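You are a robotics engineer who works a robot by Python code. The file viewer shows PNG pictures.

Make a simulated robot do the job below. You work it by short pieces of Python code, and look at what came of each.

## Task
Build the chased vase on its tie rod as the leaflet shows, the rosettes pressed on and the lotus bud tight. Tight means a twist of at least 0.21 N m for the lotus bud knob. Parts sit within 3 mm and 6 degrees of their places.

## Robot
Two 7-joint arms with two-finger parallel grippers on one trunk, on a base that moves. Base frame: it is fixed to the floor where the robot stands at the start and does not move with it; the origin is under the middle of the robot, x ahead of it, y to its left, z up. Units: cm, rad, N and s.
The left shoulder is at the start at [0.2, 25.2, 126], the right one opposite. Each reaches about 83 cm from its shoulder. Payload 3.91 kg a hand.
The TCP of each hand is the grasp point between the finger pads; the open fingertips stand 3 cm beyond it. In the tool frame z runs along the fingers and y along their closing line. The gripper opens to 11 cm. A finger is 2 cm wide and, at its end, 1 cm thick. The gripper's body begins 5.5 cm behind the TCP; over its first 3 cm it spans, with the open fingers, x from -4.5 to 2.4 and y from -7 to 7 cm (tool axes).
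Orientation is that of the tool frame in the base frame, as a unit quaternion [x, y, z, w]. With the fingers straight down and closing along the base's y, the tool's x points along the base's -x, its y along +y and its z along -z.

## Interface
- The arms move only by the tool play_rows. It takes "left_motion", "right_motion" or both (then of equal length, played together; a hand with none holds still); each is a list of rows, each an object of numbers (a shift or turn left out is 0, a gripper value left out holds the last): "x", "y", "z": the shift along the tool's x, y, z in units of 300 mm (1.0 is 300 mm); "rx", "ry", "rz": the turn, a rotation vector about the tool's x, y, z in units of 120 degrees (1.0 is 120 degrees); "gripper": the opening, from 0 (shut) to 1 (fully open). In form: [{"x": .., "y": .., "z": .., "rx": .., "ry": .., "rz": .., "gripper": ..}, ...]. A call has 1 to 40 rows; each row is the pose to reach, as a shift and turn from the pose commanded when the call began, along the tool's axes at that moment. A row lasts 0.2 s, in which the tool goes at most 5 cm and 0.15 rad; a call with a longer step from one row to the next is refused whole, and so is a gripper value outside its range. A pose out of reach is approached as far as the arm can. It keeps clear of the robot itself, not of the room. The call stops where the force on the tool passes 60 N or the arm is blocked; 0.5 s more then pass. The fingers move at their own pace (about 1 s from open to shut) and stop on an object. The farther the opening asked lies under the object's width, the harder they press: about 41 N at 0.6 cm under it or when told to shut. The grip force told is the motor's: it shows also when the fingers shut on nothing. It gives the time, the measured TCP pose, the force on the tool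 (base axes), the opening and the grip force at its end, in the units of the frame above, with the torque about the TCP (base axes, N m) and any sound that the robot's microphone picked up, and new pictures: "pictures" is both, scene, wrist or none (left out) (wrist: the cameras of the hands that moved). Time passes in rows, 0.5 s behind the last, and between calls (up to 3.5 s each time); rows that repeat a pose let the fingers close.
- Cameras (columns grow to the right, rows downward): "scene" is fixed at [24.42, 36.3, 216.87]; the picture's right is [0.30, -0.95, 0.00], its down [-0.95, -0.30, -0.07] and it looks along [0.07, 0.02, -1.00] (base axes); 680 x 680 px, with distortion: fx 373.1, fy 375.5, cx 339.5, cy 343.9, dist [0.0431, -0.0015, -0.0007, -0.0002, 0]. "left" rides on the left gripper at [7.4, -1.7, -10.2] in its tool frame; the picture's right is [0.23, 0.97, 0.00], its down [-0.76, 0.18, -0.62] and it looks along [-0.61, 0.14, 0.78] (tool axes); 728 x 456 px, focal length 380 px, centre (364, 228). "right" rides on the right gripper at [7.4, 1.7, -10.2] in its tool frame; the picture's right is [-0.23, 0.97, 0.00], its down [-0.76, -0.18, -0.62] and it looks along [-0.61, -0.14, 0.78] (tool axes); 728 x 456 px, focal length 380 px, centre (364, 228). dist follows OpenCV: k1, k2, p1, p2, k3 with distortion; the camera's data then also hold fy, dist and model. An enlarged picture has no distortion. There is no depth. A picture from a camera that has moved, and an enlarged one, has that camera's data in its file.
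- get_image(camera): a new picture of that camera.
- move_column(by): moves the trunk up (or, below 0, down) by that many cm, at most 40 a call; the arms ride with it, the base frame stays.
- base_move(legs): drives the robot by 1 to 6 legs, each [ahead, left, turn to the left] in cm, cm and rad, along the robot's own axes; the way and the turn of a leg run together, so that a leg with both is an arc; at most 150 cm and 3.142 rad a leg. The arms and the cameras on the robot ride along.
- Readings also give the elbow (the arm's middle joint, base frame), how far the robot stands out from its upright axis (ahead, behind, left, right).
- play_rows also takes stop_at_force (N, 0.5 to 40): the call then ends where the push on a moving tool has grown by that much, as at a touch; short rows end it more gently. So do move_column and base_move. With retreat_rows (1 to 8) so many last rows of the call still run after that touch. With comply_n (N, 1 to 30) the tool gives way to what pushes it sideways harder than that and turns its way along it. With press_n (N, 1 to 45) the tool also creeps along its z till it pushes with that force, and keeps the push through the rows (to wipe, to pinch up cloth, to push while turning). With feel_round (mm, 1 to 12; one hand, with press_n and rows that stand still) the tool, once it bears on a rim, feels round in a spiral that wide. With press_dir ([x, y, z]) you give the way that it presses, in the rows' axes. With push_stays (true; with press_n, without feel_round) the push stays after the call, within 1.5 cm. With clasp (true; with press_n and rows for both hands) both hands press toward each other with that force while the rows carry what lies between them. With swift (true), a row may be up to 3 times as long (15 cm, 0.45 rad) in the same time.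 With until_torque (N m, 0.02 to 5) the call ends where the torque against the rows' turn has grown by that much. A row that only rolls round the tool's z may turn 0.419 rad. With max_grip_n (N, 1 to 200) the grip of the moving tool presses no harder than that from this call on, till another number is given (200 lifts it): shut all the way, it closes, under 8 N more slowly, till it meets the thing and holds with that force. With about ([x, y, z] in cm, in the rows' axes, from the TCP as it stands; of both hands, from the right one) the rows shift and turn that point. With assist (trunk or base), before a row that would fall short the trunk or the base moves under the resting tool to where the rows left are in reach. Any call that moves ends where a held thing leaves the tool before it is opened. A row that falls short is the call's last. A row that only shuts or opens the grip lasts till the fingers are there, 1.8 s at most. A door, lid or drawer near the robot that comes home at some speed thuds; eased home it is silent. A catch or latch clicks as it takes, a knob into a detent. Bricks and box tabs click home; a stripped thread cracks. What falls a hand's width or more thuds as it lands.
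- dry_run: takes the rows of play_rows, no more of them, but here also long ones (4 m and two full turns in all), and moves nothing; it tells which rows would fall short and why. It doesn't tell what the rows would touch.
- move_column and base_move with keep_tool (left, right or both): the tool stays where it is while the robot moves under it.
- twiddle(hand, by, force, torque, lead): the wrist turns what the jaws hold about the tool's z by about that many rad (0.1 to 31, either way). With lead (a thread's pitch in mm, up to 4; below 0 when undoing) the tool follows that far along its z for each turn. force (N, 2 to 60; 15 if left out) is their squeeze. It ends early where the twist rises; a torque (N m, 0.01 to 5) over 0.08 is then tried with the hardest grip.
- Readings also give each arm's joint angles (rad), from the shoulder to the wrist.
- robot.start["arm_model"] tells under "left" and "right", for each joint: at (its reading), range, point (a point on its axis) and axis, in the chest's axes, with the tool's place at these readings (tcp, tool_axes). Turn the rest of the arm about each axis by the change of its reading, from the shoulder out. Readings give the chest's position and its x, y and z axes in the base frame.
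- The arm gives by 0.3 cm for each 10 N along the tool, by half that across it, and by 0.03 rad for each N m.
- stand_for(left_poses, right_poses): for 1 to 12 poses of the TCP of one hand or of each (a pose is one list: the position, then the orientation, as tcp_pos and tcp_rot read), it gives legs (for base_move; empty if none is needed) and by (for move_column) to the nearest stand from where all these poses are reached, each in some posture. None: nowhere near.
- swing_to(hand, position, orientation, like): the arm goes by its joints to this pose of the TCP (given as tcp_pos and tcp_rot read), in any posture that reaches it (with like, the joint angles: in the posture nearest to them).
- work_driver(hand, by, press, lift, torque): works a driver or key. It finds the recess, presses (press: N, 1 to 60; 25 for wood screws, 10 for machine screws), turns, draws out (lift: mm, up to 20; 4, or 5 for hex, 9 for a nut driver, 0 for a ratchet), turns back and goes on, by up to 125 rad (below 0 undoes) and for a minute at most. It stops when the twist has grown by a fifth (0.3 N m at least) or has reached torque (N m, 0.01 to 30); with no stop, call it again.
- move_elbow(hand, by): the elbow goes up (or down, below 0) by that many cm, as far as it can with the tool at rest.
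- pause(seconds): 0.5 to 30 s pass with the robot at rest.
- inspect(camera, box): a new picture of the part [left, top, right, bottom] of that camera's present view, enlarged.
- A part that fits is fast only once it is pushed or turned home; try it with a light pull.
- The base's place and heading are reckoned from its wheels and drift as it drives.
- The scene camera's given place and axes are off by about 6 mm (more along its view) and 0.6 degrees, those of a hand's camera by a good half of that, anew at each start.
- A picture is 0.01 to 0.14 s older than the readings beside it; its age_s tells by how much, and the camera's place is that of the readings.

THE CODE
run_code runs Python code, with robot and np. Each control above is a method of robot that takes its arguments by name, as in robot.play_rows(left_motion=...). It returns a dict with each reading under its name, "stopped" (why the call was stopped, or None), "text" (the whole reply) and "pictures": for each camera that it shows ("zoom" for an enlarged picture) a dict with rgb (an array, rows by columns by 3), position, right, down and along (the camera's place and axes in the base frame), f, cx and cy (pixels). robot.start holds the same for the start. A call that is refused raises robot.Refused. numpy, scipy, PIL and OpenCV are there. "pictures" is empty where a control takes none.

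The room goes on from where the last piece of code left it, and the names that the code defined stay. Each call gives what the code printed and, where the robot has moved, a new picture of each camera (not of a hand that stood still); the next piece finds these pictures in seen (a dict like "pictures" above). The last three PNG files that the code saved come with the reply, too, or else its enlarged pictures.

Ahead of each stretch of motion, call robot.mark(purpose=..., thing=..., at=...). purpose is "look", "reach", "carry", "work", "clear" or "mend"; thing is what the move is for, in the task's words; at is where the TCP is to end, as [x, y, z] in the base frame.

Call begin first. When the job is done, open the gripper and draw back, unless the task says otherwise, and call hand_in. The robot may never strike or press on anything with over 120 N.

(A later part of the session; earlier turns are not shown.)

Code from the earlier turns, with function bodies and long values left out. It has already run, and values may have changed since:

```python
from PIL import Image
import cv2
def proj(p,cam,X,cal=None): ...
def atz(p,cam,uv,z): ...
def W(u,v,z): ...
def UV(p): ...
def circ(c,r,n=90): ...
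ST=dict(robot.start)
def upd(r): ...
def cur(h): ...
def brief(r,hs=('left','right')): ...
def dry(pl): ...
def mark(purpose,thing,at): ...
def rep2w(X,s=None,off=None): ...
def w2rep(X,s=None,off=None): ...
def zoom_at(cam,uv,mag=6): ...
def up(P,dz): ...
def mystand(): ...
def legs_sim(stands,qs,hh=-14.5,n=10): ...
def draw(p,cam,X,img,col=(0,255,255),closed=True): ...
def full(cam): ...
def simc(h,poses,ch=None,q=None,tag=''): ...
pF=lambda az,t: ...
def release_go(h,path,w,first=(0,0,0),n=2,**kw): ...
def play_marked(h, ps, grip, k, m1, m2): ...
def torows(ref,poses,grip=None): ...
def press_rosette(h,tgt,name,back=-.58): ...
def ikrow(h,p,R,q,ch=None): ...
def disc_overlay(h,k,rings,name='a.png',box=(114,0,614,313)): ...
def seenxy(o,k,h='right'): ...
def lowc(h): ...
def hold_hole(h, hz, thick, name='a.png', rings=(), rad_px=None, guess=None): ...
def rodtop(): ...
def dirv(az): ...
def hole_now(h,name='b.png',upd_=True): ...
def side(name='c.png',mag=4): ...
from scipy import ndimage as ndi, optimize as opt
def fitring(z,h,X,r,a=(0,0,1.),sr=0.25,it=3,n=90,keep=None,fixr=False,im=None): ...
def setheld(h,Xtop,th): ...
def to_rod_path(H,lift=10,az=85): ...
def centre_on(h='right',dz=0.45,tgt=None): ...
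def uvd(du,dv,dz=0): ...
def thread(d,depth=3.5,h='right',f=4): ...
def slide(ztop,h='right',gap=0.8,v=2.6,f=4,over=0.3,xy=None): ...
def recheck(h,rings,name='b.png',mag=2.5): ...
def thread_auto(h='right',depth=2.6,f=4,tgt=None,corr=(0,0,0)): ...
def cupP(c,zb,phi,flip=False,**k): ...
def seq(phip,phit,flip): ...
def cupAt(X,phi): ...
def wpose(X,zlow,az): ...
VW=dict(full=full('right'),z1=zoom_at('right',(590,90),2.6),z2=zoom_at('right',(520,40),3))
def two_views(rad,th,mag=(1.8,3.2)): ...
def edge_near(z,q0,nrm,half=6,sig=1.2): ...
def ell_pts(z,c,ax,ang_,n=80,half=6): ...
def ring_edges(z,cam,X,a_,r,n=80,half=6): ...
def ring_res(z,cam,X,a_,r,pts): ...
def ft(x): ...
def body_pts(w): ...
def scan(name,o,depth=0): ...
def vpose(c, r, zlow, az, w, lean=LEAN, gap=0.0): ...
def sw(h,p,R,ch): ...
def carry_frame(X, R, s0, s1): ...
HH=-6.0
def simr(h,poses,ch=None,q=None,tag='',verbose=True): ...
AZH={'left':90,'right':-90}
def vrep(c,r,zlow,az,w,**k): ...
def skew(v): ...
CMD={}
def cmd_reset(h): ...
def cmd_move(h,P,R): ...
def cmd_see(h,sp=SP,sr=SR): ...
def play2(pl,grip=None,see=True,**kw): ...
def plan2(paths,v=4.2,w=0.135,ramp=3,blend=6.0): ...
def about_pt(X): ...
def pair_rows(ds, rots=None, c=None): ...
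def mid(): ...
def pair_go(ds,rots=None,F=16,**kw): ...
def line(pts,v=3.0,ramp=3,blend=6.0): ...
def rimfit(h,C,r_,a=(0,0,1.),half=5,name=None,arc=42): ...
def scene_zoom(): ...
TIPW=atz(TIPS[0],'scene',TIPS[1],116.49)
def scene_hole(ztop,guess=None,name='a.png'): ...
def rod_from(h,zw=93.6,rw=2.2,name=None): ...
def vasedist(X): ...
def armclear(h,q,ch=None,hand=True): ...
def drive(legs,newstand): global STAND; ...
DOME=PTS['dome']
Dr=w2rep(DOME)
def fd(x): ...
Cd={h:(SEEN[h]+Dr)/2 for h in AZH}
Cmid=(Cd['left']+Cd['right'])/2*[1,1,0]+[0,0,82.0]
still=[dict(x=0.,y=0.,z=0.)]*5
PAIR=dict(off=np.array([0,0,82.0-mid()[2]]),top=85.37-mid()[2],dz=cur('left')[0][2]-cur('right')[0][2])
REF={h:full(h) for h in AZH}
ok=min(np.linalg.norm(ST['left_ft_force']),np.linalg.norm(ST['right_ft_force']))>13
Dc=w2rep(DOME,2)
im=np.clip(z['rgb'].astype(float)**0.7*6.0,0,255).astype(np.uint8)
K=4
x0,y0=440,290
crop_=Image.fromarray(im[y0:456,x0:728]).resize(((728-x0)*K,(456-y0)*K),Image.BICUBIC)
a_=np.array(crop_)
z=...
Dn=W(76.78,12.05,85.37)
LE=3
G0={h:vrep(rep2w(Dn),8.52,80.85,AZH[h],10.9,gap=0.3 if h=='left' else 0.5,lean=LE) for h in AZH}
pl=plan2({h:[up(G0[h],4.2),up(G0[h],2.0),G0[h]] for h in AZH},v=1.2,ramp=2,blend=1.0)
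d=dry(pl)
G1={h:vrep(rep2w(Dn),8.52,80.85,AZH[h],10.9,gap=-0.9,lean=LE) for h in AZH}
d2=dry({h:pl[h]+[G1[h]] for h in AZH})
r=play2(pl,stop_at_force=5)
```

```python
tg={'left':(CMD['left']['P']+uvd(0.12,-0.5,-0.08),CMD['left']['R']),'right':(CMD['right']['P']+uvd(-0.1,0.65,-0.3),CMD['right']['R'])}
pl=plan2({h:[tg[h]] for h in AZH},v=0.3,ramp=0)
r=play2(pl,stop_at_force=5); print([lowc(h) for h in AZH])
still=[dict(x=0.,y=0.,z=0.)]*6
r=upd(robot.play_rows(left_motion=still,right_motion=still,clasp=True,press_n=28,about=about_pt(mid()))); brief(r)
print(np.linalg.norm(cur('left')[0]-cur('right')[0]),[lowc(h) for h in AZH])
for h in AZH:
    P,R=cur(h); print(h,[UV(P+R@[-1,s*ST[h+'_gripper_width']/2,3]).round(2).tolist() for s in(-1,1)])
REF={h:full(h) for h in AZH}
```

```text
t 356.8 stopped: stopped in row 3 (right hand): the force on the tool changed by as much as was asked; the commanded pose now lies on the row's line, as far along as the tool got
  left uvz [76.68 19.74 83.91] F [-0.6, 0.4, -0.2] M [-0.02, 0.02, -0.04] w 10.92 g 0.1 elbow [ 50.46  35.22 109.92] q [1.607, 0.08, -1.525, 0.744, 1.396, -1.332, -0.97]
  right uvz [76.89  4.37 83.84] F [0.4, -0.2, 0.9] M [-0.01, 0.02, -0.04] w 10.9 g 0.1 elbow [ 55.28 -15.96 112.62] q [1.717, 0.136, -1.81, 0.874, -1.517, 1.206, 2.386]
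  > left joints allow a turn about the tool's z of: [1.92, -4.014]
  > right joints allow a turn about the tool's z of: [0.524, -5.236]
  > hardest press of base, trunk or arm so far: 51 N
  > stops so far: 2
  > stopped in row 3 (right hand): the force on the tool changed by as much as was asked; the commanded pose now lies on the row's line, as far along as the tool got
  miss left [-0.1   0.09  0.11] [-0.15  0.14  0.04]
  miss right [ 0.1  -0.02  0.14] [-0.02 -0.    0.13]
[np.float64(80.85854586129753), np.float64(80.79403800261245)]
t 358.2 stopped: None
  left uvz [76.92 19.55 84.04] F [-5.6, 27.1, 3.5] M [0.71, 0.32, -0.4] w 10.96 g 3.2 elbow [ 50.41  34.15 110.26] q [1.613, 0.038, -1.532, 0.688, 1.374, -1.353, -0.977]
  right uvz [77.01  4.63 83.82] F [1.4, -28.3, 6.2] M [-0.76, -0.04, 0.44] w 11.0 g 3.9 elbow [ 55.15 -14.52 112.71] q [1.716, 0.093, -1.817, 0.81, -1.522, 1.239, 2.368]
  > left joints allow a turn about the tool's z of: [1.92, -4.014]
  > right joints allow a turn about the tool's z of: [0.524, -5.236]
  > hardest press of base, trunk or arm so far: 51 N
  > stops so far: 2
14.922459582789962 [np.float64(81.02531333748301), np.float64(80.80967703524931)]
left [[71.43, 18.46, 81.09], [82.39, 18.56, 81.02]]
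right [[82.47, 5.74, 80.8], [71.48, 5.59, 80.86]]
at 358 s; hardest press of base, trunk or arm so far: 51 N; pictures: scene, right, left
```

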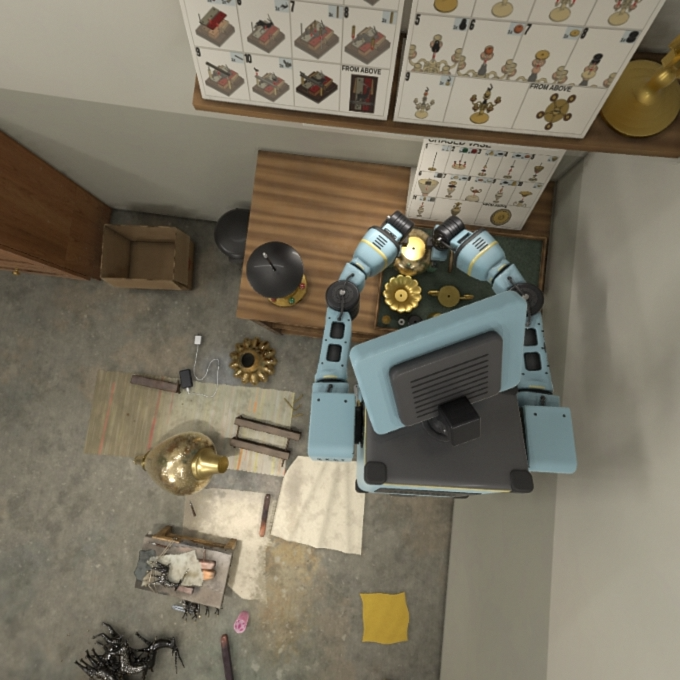

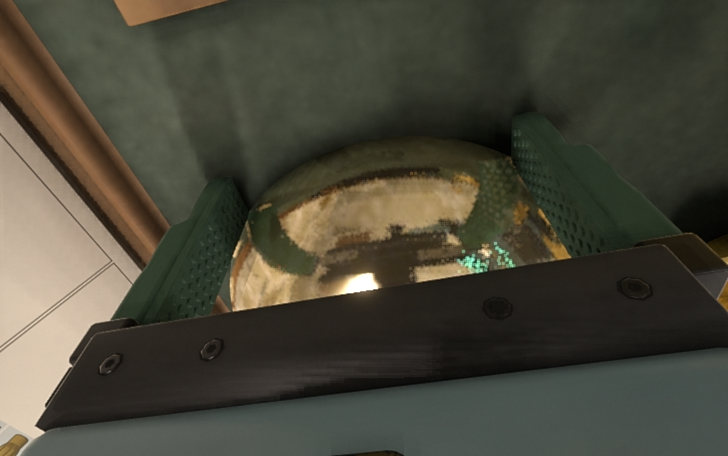

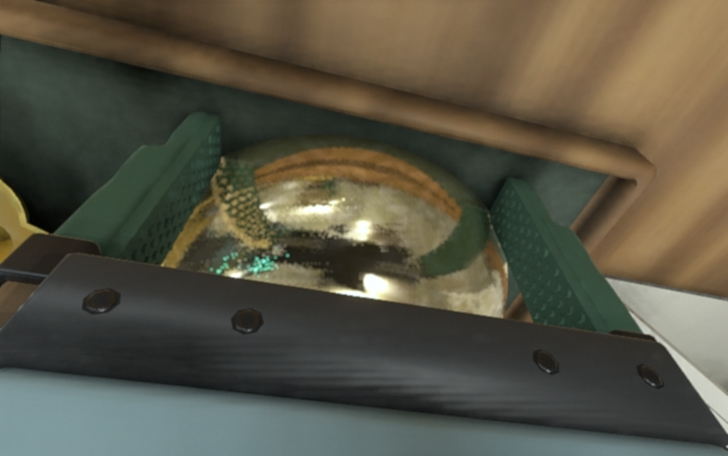

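```python
PAIR=dict(off=np.array([0,0,0.]),top=85.37-mid()[2],dz=cur('left')[0][2]-cur('right')[0][2])
r=pair_go([[0,0,k] for k in(0.1,0.25,0.4,0.55,0.7,0.9)],F=28)
def cmp_ref(name='a.png'):
    ims=[]
    for h in AZH:
        a_=REF[h]['rgb'][110:300,160:570]; b_=full(h)['rgb'][110:300,160:570]; ims.append(np.hstack([a_,b_]))
    Image.fromarray(np.clip(np.vstack(ims).astype(float)**0.75*5,0,255).astype(np.uint8)).resize((1476,684),Image.BICUBIC).save(name)
cmp_ref()
```

```text
t 359.9 stopped: None
  left uvz [76.85 19.63 84.6 ] F [-4.6, 28.6, -0.7] M [0.83, 0.1, -0.27] w 10.98 g 4.2 elbow [ 50.52  34.1  110.42] q [1.623, 0.047, -1.531, 0.714, 1.368, -1.365, -0.96]
  right uvz [77.19  4.65 84.36] F [4.0, -27.7, -1.8] M [-0.86, -0.15, 0.48] w 11.0 g 4.7 elbow [ 55.22 -14.84 113.16] q [1.728, 0.096, -1.819, 0.827, -1.525, 1.248, 2.382]
  > left joints allow a turn about the tool's z of: [1.92, -4.014]
  > right joints allow a turn about the tool's z of: [0.524, -5.411]
  > hardest press of base, trunk or arm so far: 51 N
  > stops so far: 2
  moved [[-0.07, 0.07, 0.56], [0.19, 0.02, 0.54]] apart 14.98 sumF [-0.6  0.9 -2.5]
at 360 s; hardest press of base, trunk or arm so far: 51 N; pictures: scene, right, left, a.png
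```

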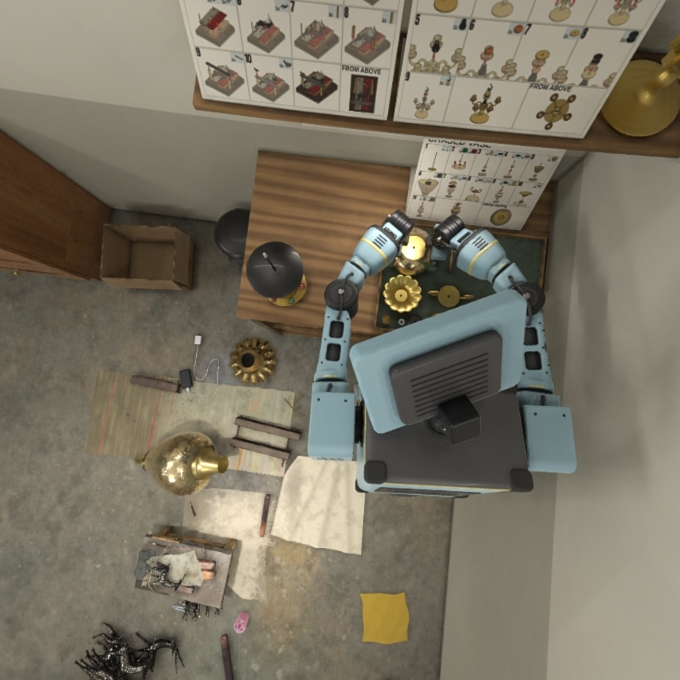

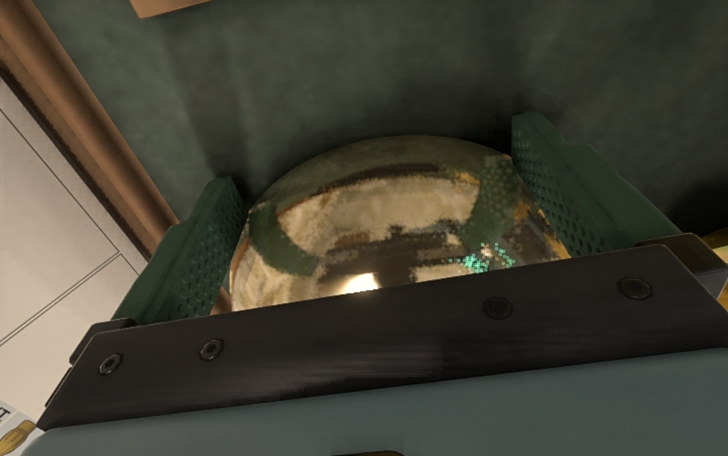

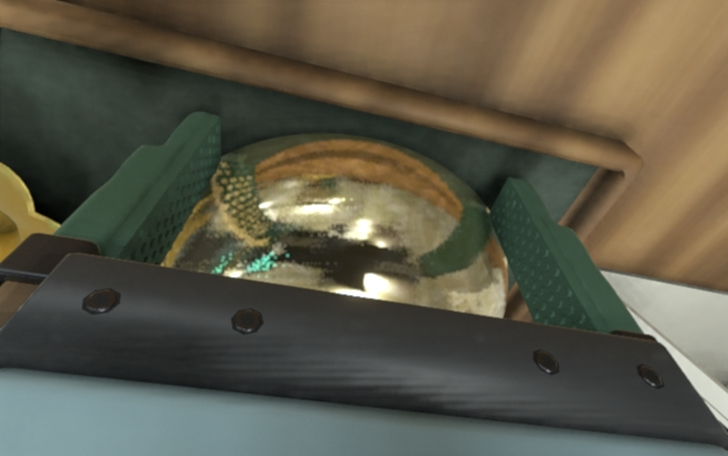

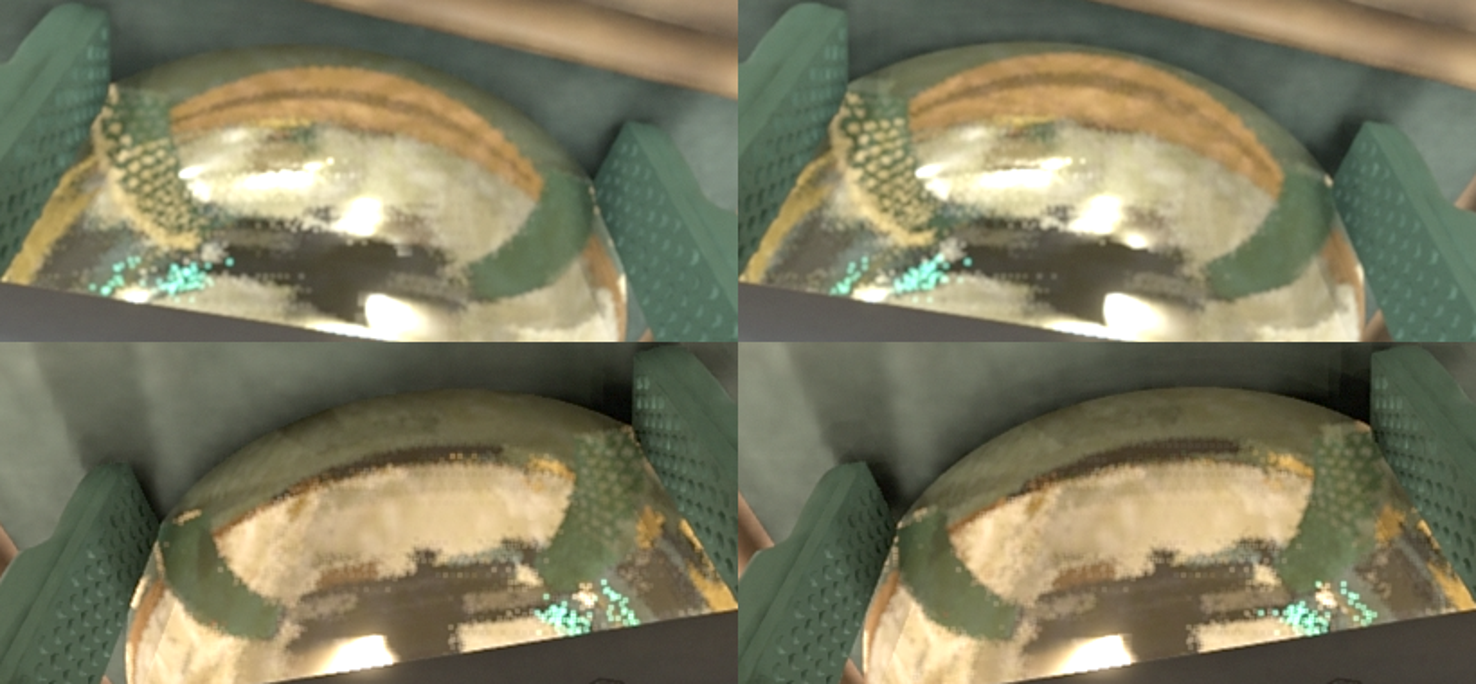

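```python
def edge_profile(h):
    z=zoom_at(h,(385,150) if h=='right' else (345,150),3.2); g=ndi.gaussian_filter(np.log(z['rgb'].astype(float)+8),(1.0,6,0)); return z,g
def edge_rows(h,g,z):
    P,R=cur(h); rows=[]
    for x in range(130,600,12):
        y0=EDGE[h](x); ys=np.arange(int(y0)-16,int(y0)+12); gr=np.linalg.norm(np.gradient(g[ys,x],axis=0),axis=1); i=np.argmax(gr[2:-2])+2
        w=gr[i-2:i+3]**3; rows.append((ys[i-2:i+3]*w).sum()/w.sum())
    return np.array(rows)
EDGE={}; E0={}
for h,nm in(('left','a.png'),('right','b.png')):
    z,g=edge_profile(h); C=mid()*[1,1,0]+[0,0,mid()[2]+PAIR['top']-4.57]
    pp=np.array([proj(z,h,p) for p in circ(C,8.5)]); pp=pp[(pp[:,1]<330)&(pp[:,0]>0)&(pp[:,0]<728)]; EDGE[h]=np.poly1d(np.polyfit(pp[:,0],pp[:,1],3))
    E0[h]=edge_rows(h,g,z); im=np.clip(z['rgb'].astype(float)**0.7*7,0,255).astype(np.uint8)
    for x,y in zip(range(130,600,12),E0[h]): cv2.circle(im,(x,int(round(y))),1,(255,0,0),-1)
    Image.fromarray(im).save(nm)
r=upd(robot.pause(seconds=5)); brief(r)
def creep():
    for h in AZH:
        z,g=edge_profile(h); e=edge_rows(h,g,z); print(h,'edge shift px',np.median(e-E0[h]).round(2),'~cm of slip',(-np.median(e-E0[h])/z['f']*15.5/0.55).round(3),'spread',np.percentile(e-E0[h],[25,75]).round(2))
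creep()
```

```text
t 365.0 stopped: None
  left uvz [76.84 19.61 84.6 ] F [-3.7, 28.3, -0.7] M [0.84, 0.12, -0.3] w 10.98 g 4.5 elbow [ 50.52  34.1  110.42] q [1.623, 0.049, -1.531, 0.716, 1.368, -1.365, -0.958]
  right uvz [77.04  4.59 84.28] F [4.9, -27.8, -2.7] M [-0.84, -0.16, 0.47] w 11.0 g 4.6 elbow [ 55.06 -14.93 113.01] q [1.726, 0.096, -1.819, 0.827, -1.525, 1.246, 2.382]
  > hardest press of base, trunk or arm so far: 51 N
  > stops so far: 2
left edge shift px 0.08 ~cm of slip -0.002 spread [0.02 0.19]
right edge shift px 0.0 ~cm of slip -0.0 spread [-0.15  0.58]
at 365 s; hardest press of base, trunk or arm so far: 51 N; pictures: scene, a.png, b.png
```

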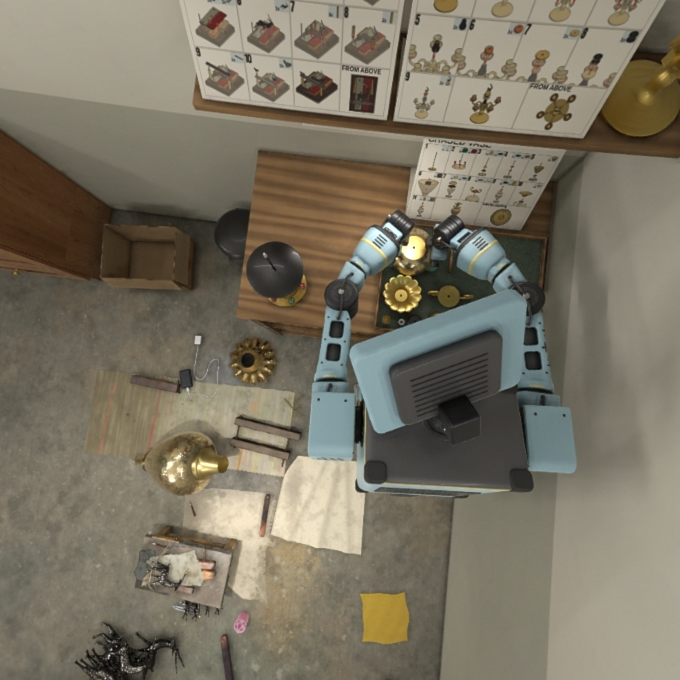

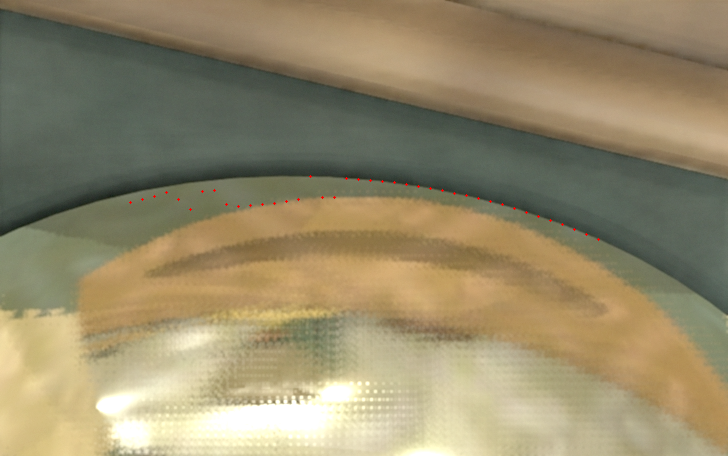

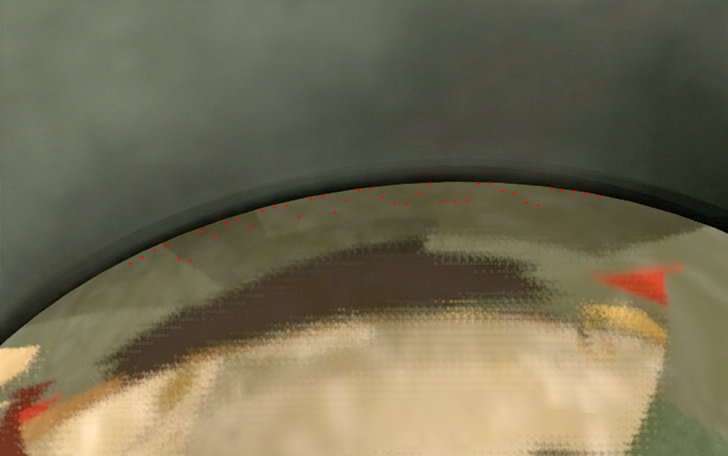

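```python
def contacts(name='a.png'):
    ims=[]
    for h in AZH:
        P,R=cur(h); f=full(h); row=[]
        for s_ in(-1,1):
            X=P+R@[-1,s_*ST[h+'_gripper_width']/2,3]; z=zoom_at(h,proj(f,h,X),6); im=np.clip(z['rgb'].astype(float)**0.7*7,0,255).astype(np.uint8)
            for k,col in((0,(255,0,0)),(0.3,(255,255,0)),(0.6,(0,255,255))):
                p=proj(z,h,X-[0,0,k]); cv2.circle(im,(int(round(p[0])),int(round(p[1]))),2,col,-1)
            row.append(im)
        ims.append(np.hstack(row))
    Image.fromarray(np.vstack(ims)).save(name)
contacts()
```

```text
at 365 s; hardest press of base, trunk or arm so far: 51 N; pictures: a.png
```

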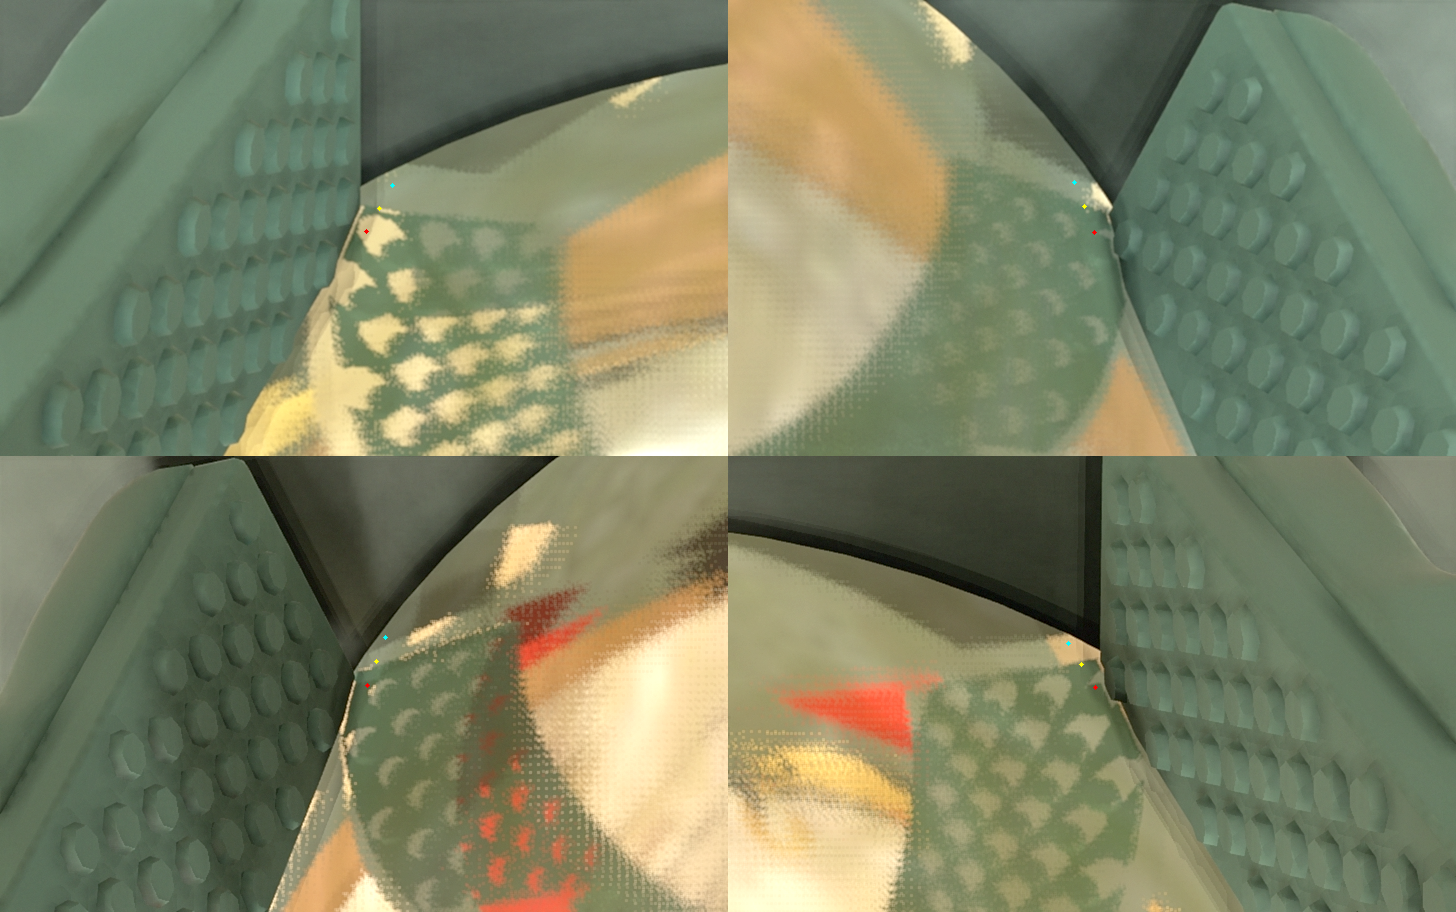

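```python
S5=mystand(); RODR=w2rep(W(59.74,55.96,0)); STH=(16.0,22.0,37.8)
cT=carry_frame(RODR,np.eye(3),STH,S5)[0]; print(UV(cT))
zb=mid()[2]+PAIR['top']-4.57; D=(cT-mid())*[1,1,0]+[0,0,118.7-zb]; print(UV(D),zb)
ds=line([[0,0,6],D*[0.3,0.3,0.55],D],v=2.4,ramp=4)
qn={}
for h in AZH:
    P,R=cur(h); simc(h,[(P+d_,R) for d_ in ds]); qn[h]=simr(h,[(P+d_,R) for d_ in ds])
d=robot.dry_run(**pair_rows(ds)); print(d['text'],len(ds))
print(legs_sim([STH],qn,hh=HH,n=14))
assert 'every row' in d['text']
CON0=None
def con_crops():
    out=[]
    for h in AZH:
        for s_ in(-1,1):
            px={('left',-1):(221,166),('left',1):(490,211),('right',-1):(247,209),('right',1):(513,163)}[h,s_]
            out.append(np.clip(zoom_at(h,px,6)['rgb'].astype(float)**0.7*7,0,255).astype(np.uint8)[100:340,200:530])
    return np.hstack(out)
CON0=con_crops()
mark('carry','brass dome',cur('right')[0]+D)
r=pair_go(line([[0,0,6]],v=1.5,ramp=3),F=28)
Image.fromarray(np.vstack([CON0,con_crops()])).save('a.png')
```

```text
[71.76 12.07  0.  ]
[-5.18 -0.03 37.39] 81.31
 left err 0.01 clear 9.2 end 15.2 margin 0.05 q [ 2.17  0.17 -1.31  1.02  1.65 -1.96 -0.73] elbow [ 50.27  38.49 129.08] min v 34.6 min z 110.5
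 left R err 0.01 clear 9.2 margin 0.17 q [ 2.3   0.19 -1.57  1.02  1.87 -1.82 -0.76] elbow [ 49.06  38.86 132.35] min v 34.6
 right err 0.01 clear 37.9 end 45.7 margin 0.21 q [ 2.31  0.22 -1.59  1.1  -1.24  1.8   2.55] elbow [ 53.27 -18.89 132.72] min v -19.6 min z 113.1
 right R err 0.01 clear 37.9 margin 0.26 q [ 2.37  0.21 -1.71  1.1  -1.15  1.74  2.53] elbow [ 52.62 -18.81 134.2 ] min v -19.6
every row is in reach 20
([[4.849294401309596, 13.74745596376739, 0.5877393579652554]], array([[15.3, 14.4, 13.9, 13.5, 13.1, 12.8, 12.6, 11.6,  8.7,  6. ,  4.3,  4.2,  5. ,  7.3],
       [43. , 40.2, 37.4, 34.7, 32. , 29.3, 26.8, 24.3, 21.3, 18.5, 15.7, 13.1, 10.7,  7.7]]))
t 367.0 stopped: None
  left uvz [76.95 19.52 90.51] F [-5.7, 27.2, -1.6] M [0.87, 0.12, -0.4] w 10.98 g 4.3 elbow [ 51.27  36.08 112.96] q [1.7, 0.103, -1.485, 0.846, 1.381, -1.473, -0.897]
  right uvz [77.15  4.59 90.28] F [4.6, -28.4, -1.1] M [-0.9, -0.08, 0.41] w 11.0 g 3.6 elbow [ 55.78 -16.66 116.35] q [1.829, 0.15, -1.789, 0.949, -1.501, 1.332, 2.436]
  > left joints allow a turn about the tool's z of: [2.094, -3.84]
  > right joints allow a turn about the tool's z of: [0.524, -5.411]
  > hardest press of base, trunk or arm so far: 51 N
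  > stops so far: 2
  moved [[0.11, -0.09, 5.91], [0.11, -0.0, 6.0]] apart 14.93 sumF [-1.1 -1.2 -2.7]
at 367 s; hardest press of base, trunk or arm so far: 51 N; pictures: scene, right, left, a.png
```

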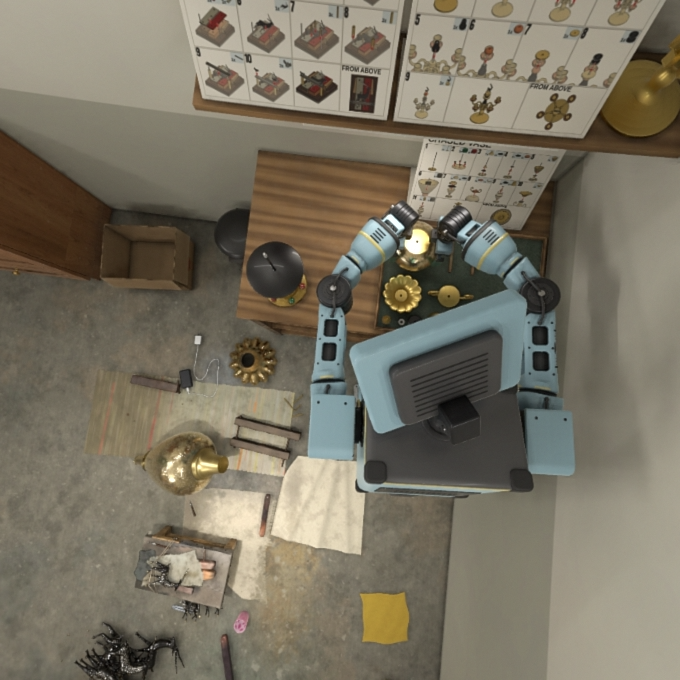

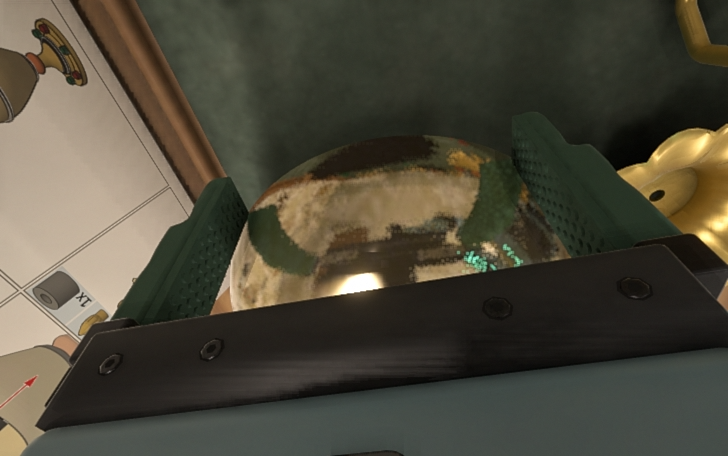

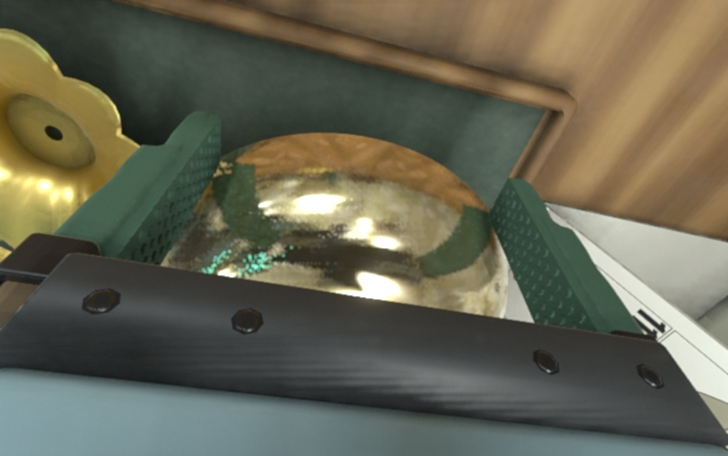

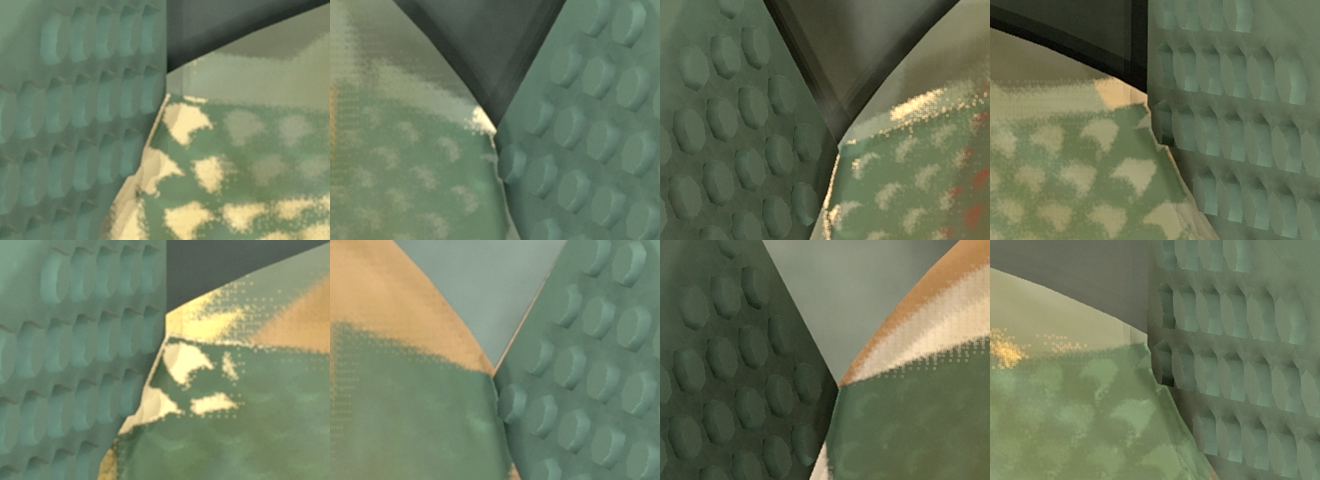

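```python
zb=mid()[2]+PAIR['top']-4.57; D=(cT-mid())*[1,1,0]+[0,0,118.7-zb]
ds=line([D*[0.25,0.25,0.45],D],v=2.2,ramp=4)
d=robot.dry_run(**pair_rows(ds)); print(d['text'],len(ds)); assert 'every row' in d['text']
r=pair_go(ds,F=28)
Image.fromarray(np.vstack([CON0,con_crops()])).save('a.png')
qn={h:np.array(ST[h+'_joint angles']) for h in AZH}
legs,cl=legs_sim([STH],qn,hh=HH,n=14); print(legs,cl)
```

```text
every row is in reach 19
t 371.2 stopped: None
  left uvz [ 71.53  19.52 122.14] F [-3.3, 28.0, -0.6] M [0.87, 0.1, -0.16] w 10.98 g 4.1 elbow [ 50.53  38.09 127.67] q [2.122, 0.161, -1.199, 1.033, 1.566, -2.009, -0.721]
  right uvz [ 71.71   4.68 121.95] F [3.5, -27.4, -0.9] M [-0.85, -0.11, 0.57] w 11.0 g 3.6 elbow [ 53.5  -19.09 132.44] q [2.304, 0.216, -1.566, 1.096, -1.255, 1.81, 2.555]
  > left joints allow a turn about the tool's z of: [2.269, -3.665]
  > right joints allow a turn about the tool's z of: [0.698, -5.585]
  > hardest press of base, trunk or arm so far: 51 N
  > stops so far: 2
  moved [[-5.42, 0.01, 31.63], [-5.44, 0.09, 31.67]] apart 14.85 sumF [ 0.2  0.6 -1.5]
[[4.849294401309596, 13.74745596376739, 0.5877393579652554]] [[12.4 11.2 10.3 10.   9.7  9.6  9.7  9.9  8.9  6.3  4.5  4.4  5.2  7.3]
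 [43.  40.2 37.5 34.7 32.  29.4 26.9 24.4 21.4 18.5 15.8 13.2 10.7  7.8]]
at 371 s; hardest press of base, trunk or arm so far: 51 N; pictures: scene, right, left, a.png
```

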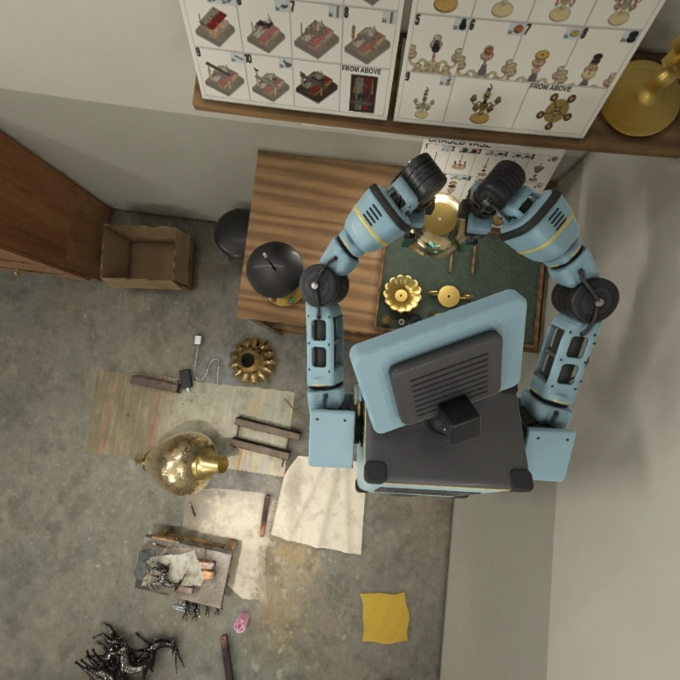

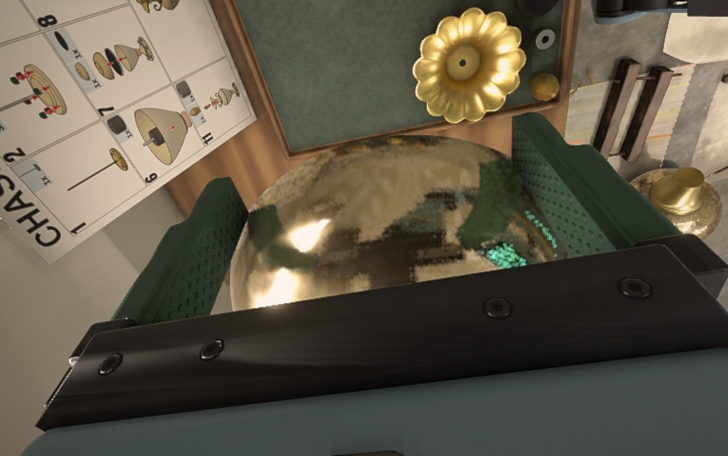

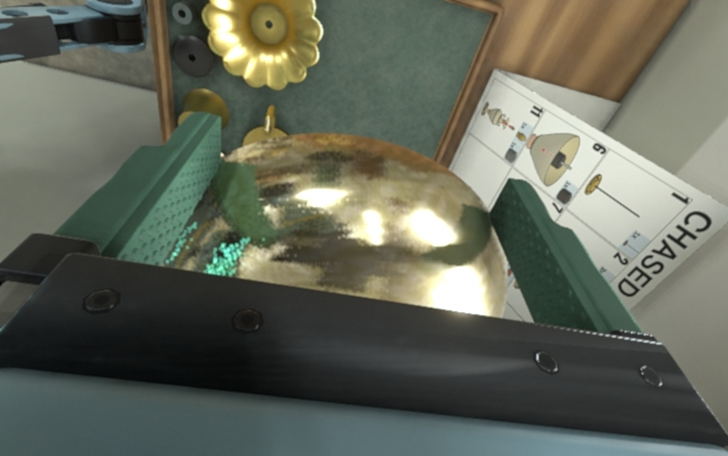

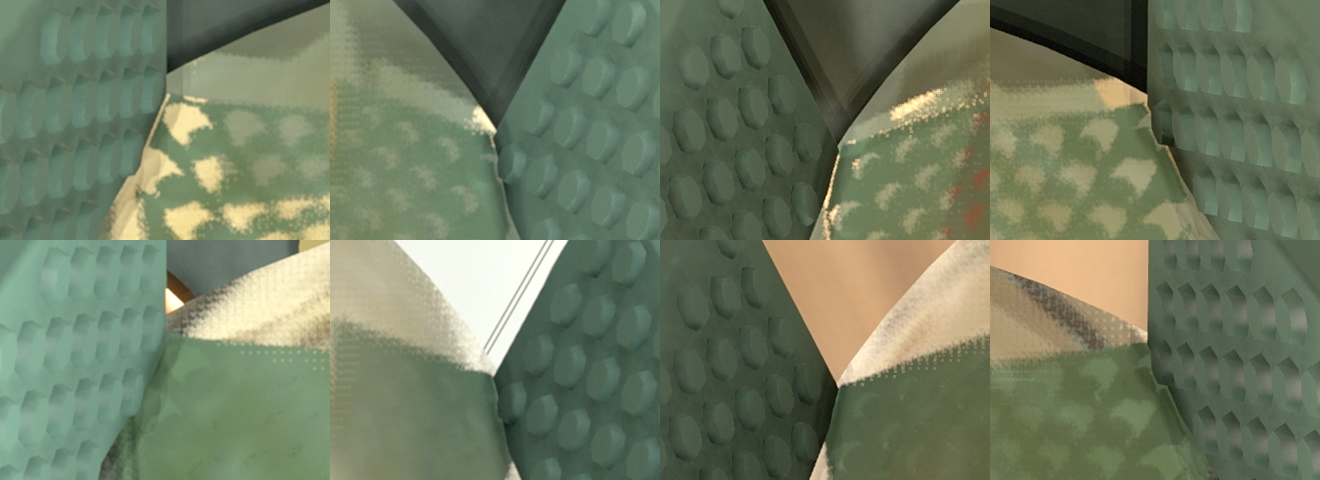

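```python
mark('carry','brass dome',carry_frame(*cur('right'),S5,STH)[0])
r=drive(legs,6)
print(UV(mid()),'apart',np.linalg.norm(cur('left')[0]-cur('right')[0]).round(2))
Image.fromarray(np.vstack([CON0,con_crops()])).save('b.png')
z=scene_zoom(); Image.fromarray(np.clip(z['rgb'].astype(float)**0.9*1.7,0,255).astype(np.uint8)).save('a.png')
print(proj(z,'scene',TIPW*[1,1,0]+[0,0,mid()[2]+PAIR['top']]))
```

```text
t 378.8 stopped: None
  left uvz [ 54.7   63.32 122.12] F [-18.2, 21.1, -0.8] M [0.62, 0.57, -0.25] w 10.98 g 4.3 elbow [ 26.7   67.12 128.11] q [2.122, 0.161, -1.199, 1.035, 1.566, -2.009, -0.719]
  right uvz [ 63.39  51.27 121.85] F [19.5, -20.8, -2.0] M [-0.62, -0.55, 0.57] w 11.0 g 3.6 elbow [ 61.33  21.81 132.49] q [2.304, 0.216, -1.566, 1.096, -1.255, 1.81, 2.555]
  > hardest press of base, trunk or arm so far: 51 N
  > stops so far: 2
(np.float64(15.898285311941216), np.float64(22.32648257429088), np.float64(38.674370381250796))
[ 59.05  57.3  121.98] apart 14.86
[307.75 282.65]
at 379 s; hardest press of base, trunk or arm so far: 51 N; pictures: scene, right, left, b.png, a.png
```

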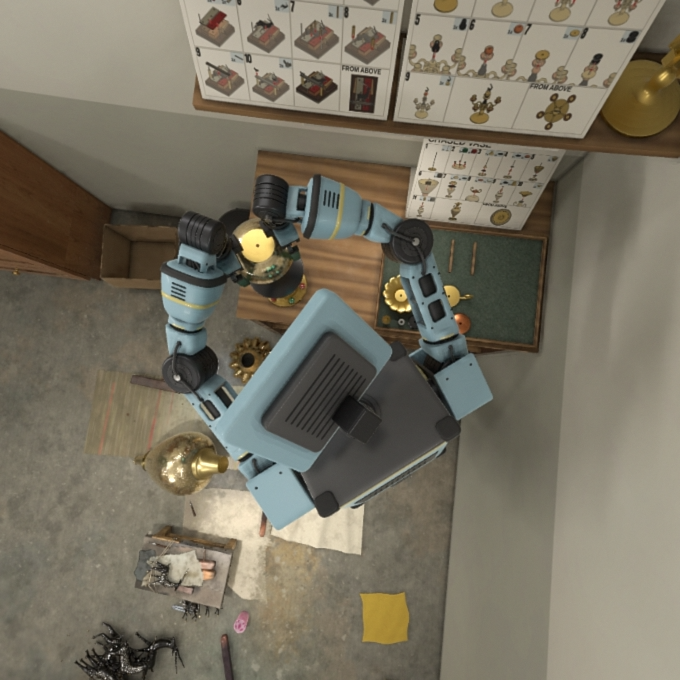

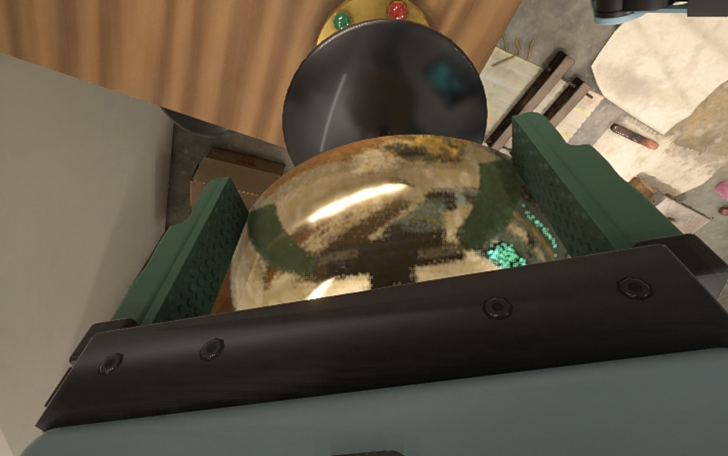

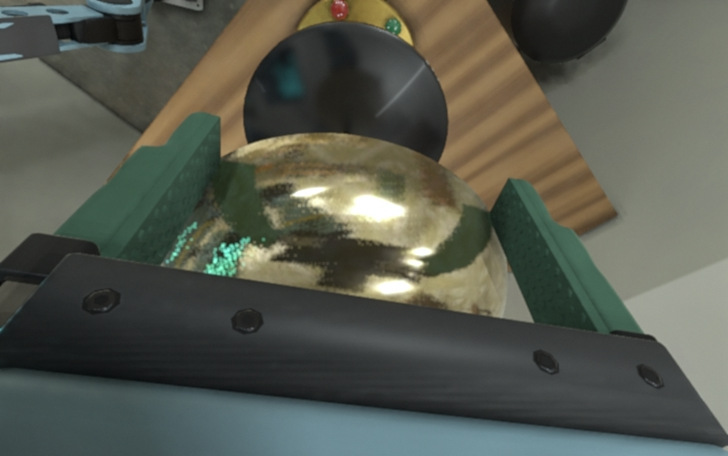

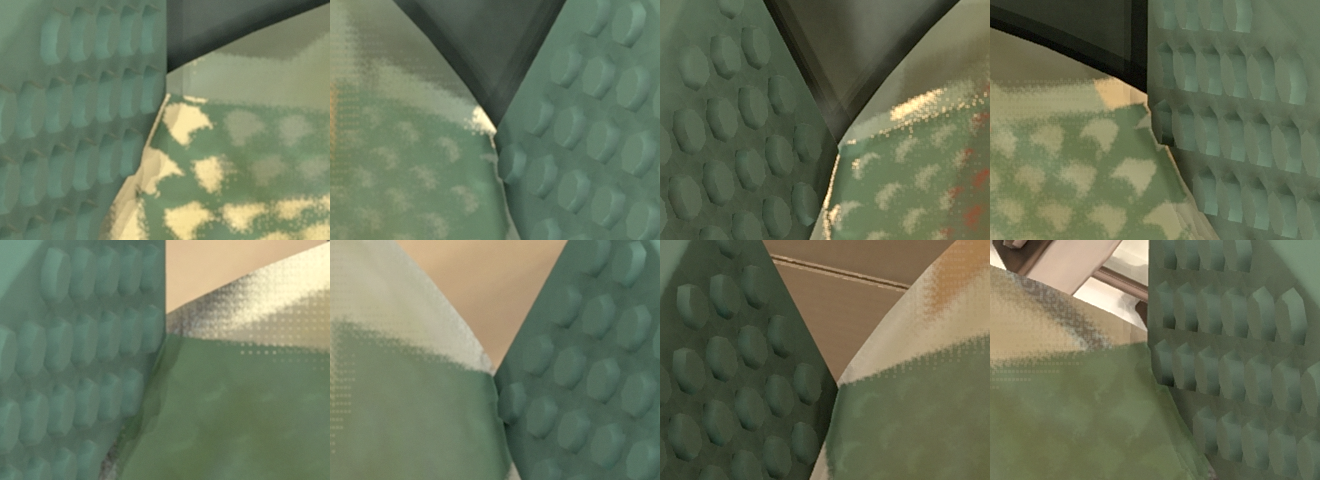

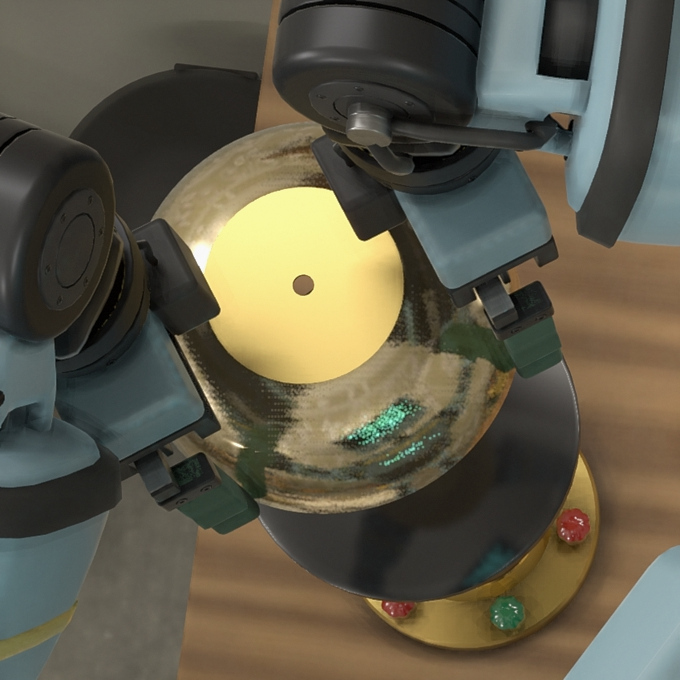

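```python
PAIR['top']-=0.07
def scene_hole(ztop,guess=None,name='a.png'):
    z=scene_zoom(); g=(TIPW*[1,1,0]+[0,0,ztop]) if guess is None else atz(z,'scene',guess,ztop)
    im=z['rgb'].copy()
    X,r_,q=fitring(z,'scene',g,0.44,sr=0.2,im=im,n=60); draw(z,'scene',circ(TIPW,0.3),im,(255,0,0))
    c=proj(z,'scene',X).astype(int); Image.fromarray(im[c[1]-60:c[1]+60,c[0]-60:c[0]+60]).resize((600,600),Image.BICUBIC).save(name)
    print('scene: hole-tip',UV(X-TIPW),'r',round(r_,3),q); return X,z
ztop=mid()[2]+PAIR['top']; Xh,z=scene_hole(ztop,(303,285))
d=-(Xh-TIPW); d[2]=(116.49+0.6+0.28)-ztop
r=pair_go(line([d],v=1.3,ramp=3),F=28)
ztop=mid()[2]+PAIR['top']; print('ztop',ztop)
Xh,z=scene_hole(ztop)
```

```text
scene: hole-tip [-0.09  0.21  6.87] r 0.448 0.85
t 380.7 stopped: None
  left uvz [ 54.72  63.22 116.08] F [-20.0, 21.1, -0.6] M [0.58, 0.62, -0.26] w 10.98 g 4.0 elbow [ 26.41  68.97 124.01] q [2.005, 0.208, -1.216, 1.166, 1.524, -1.939, -0.668]
  right uvz [ 63.41  51.14 115.85] F [19.9, -20.7, -1.2] M [-0.59, -0.66, 0.53] w 11.0 g 4.1 elbow [ 63.14  20.82 129.62] q [2.218, 0.271, -1.599, 1.232, -1.302, 1.709, 2.613]
  > left joints allow a turn about the tool's z of: [2.269, -3.665]
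  > right joints allow a turn about the tool's z of: [0.349, -5.585]
  > hardest press of base, trunk or arm so far: 51 N
  > stops so far: 2
  moved [[0.02, -0.1, -6.04], [0.02, -0.14, -6.0]] apart 14.88 sumF [-0.1  0.4 -1.8]
ztop 117.33500000000001
scene: hole-tip [-0.06  0.07  0.85] r 0.434 0.8
at 381 s; hardest press of base, trunk or arm so far: 51 N; pictures: scene, right, left, a.png
```

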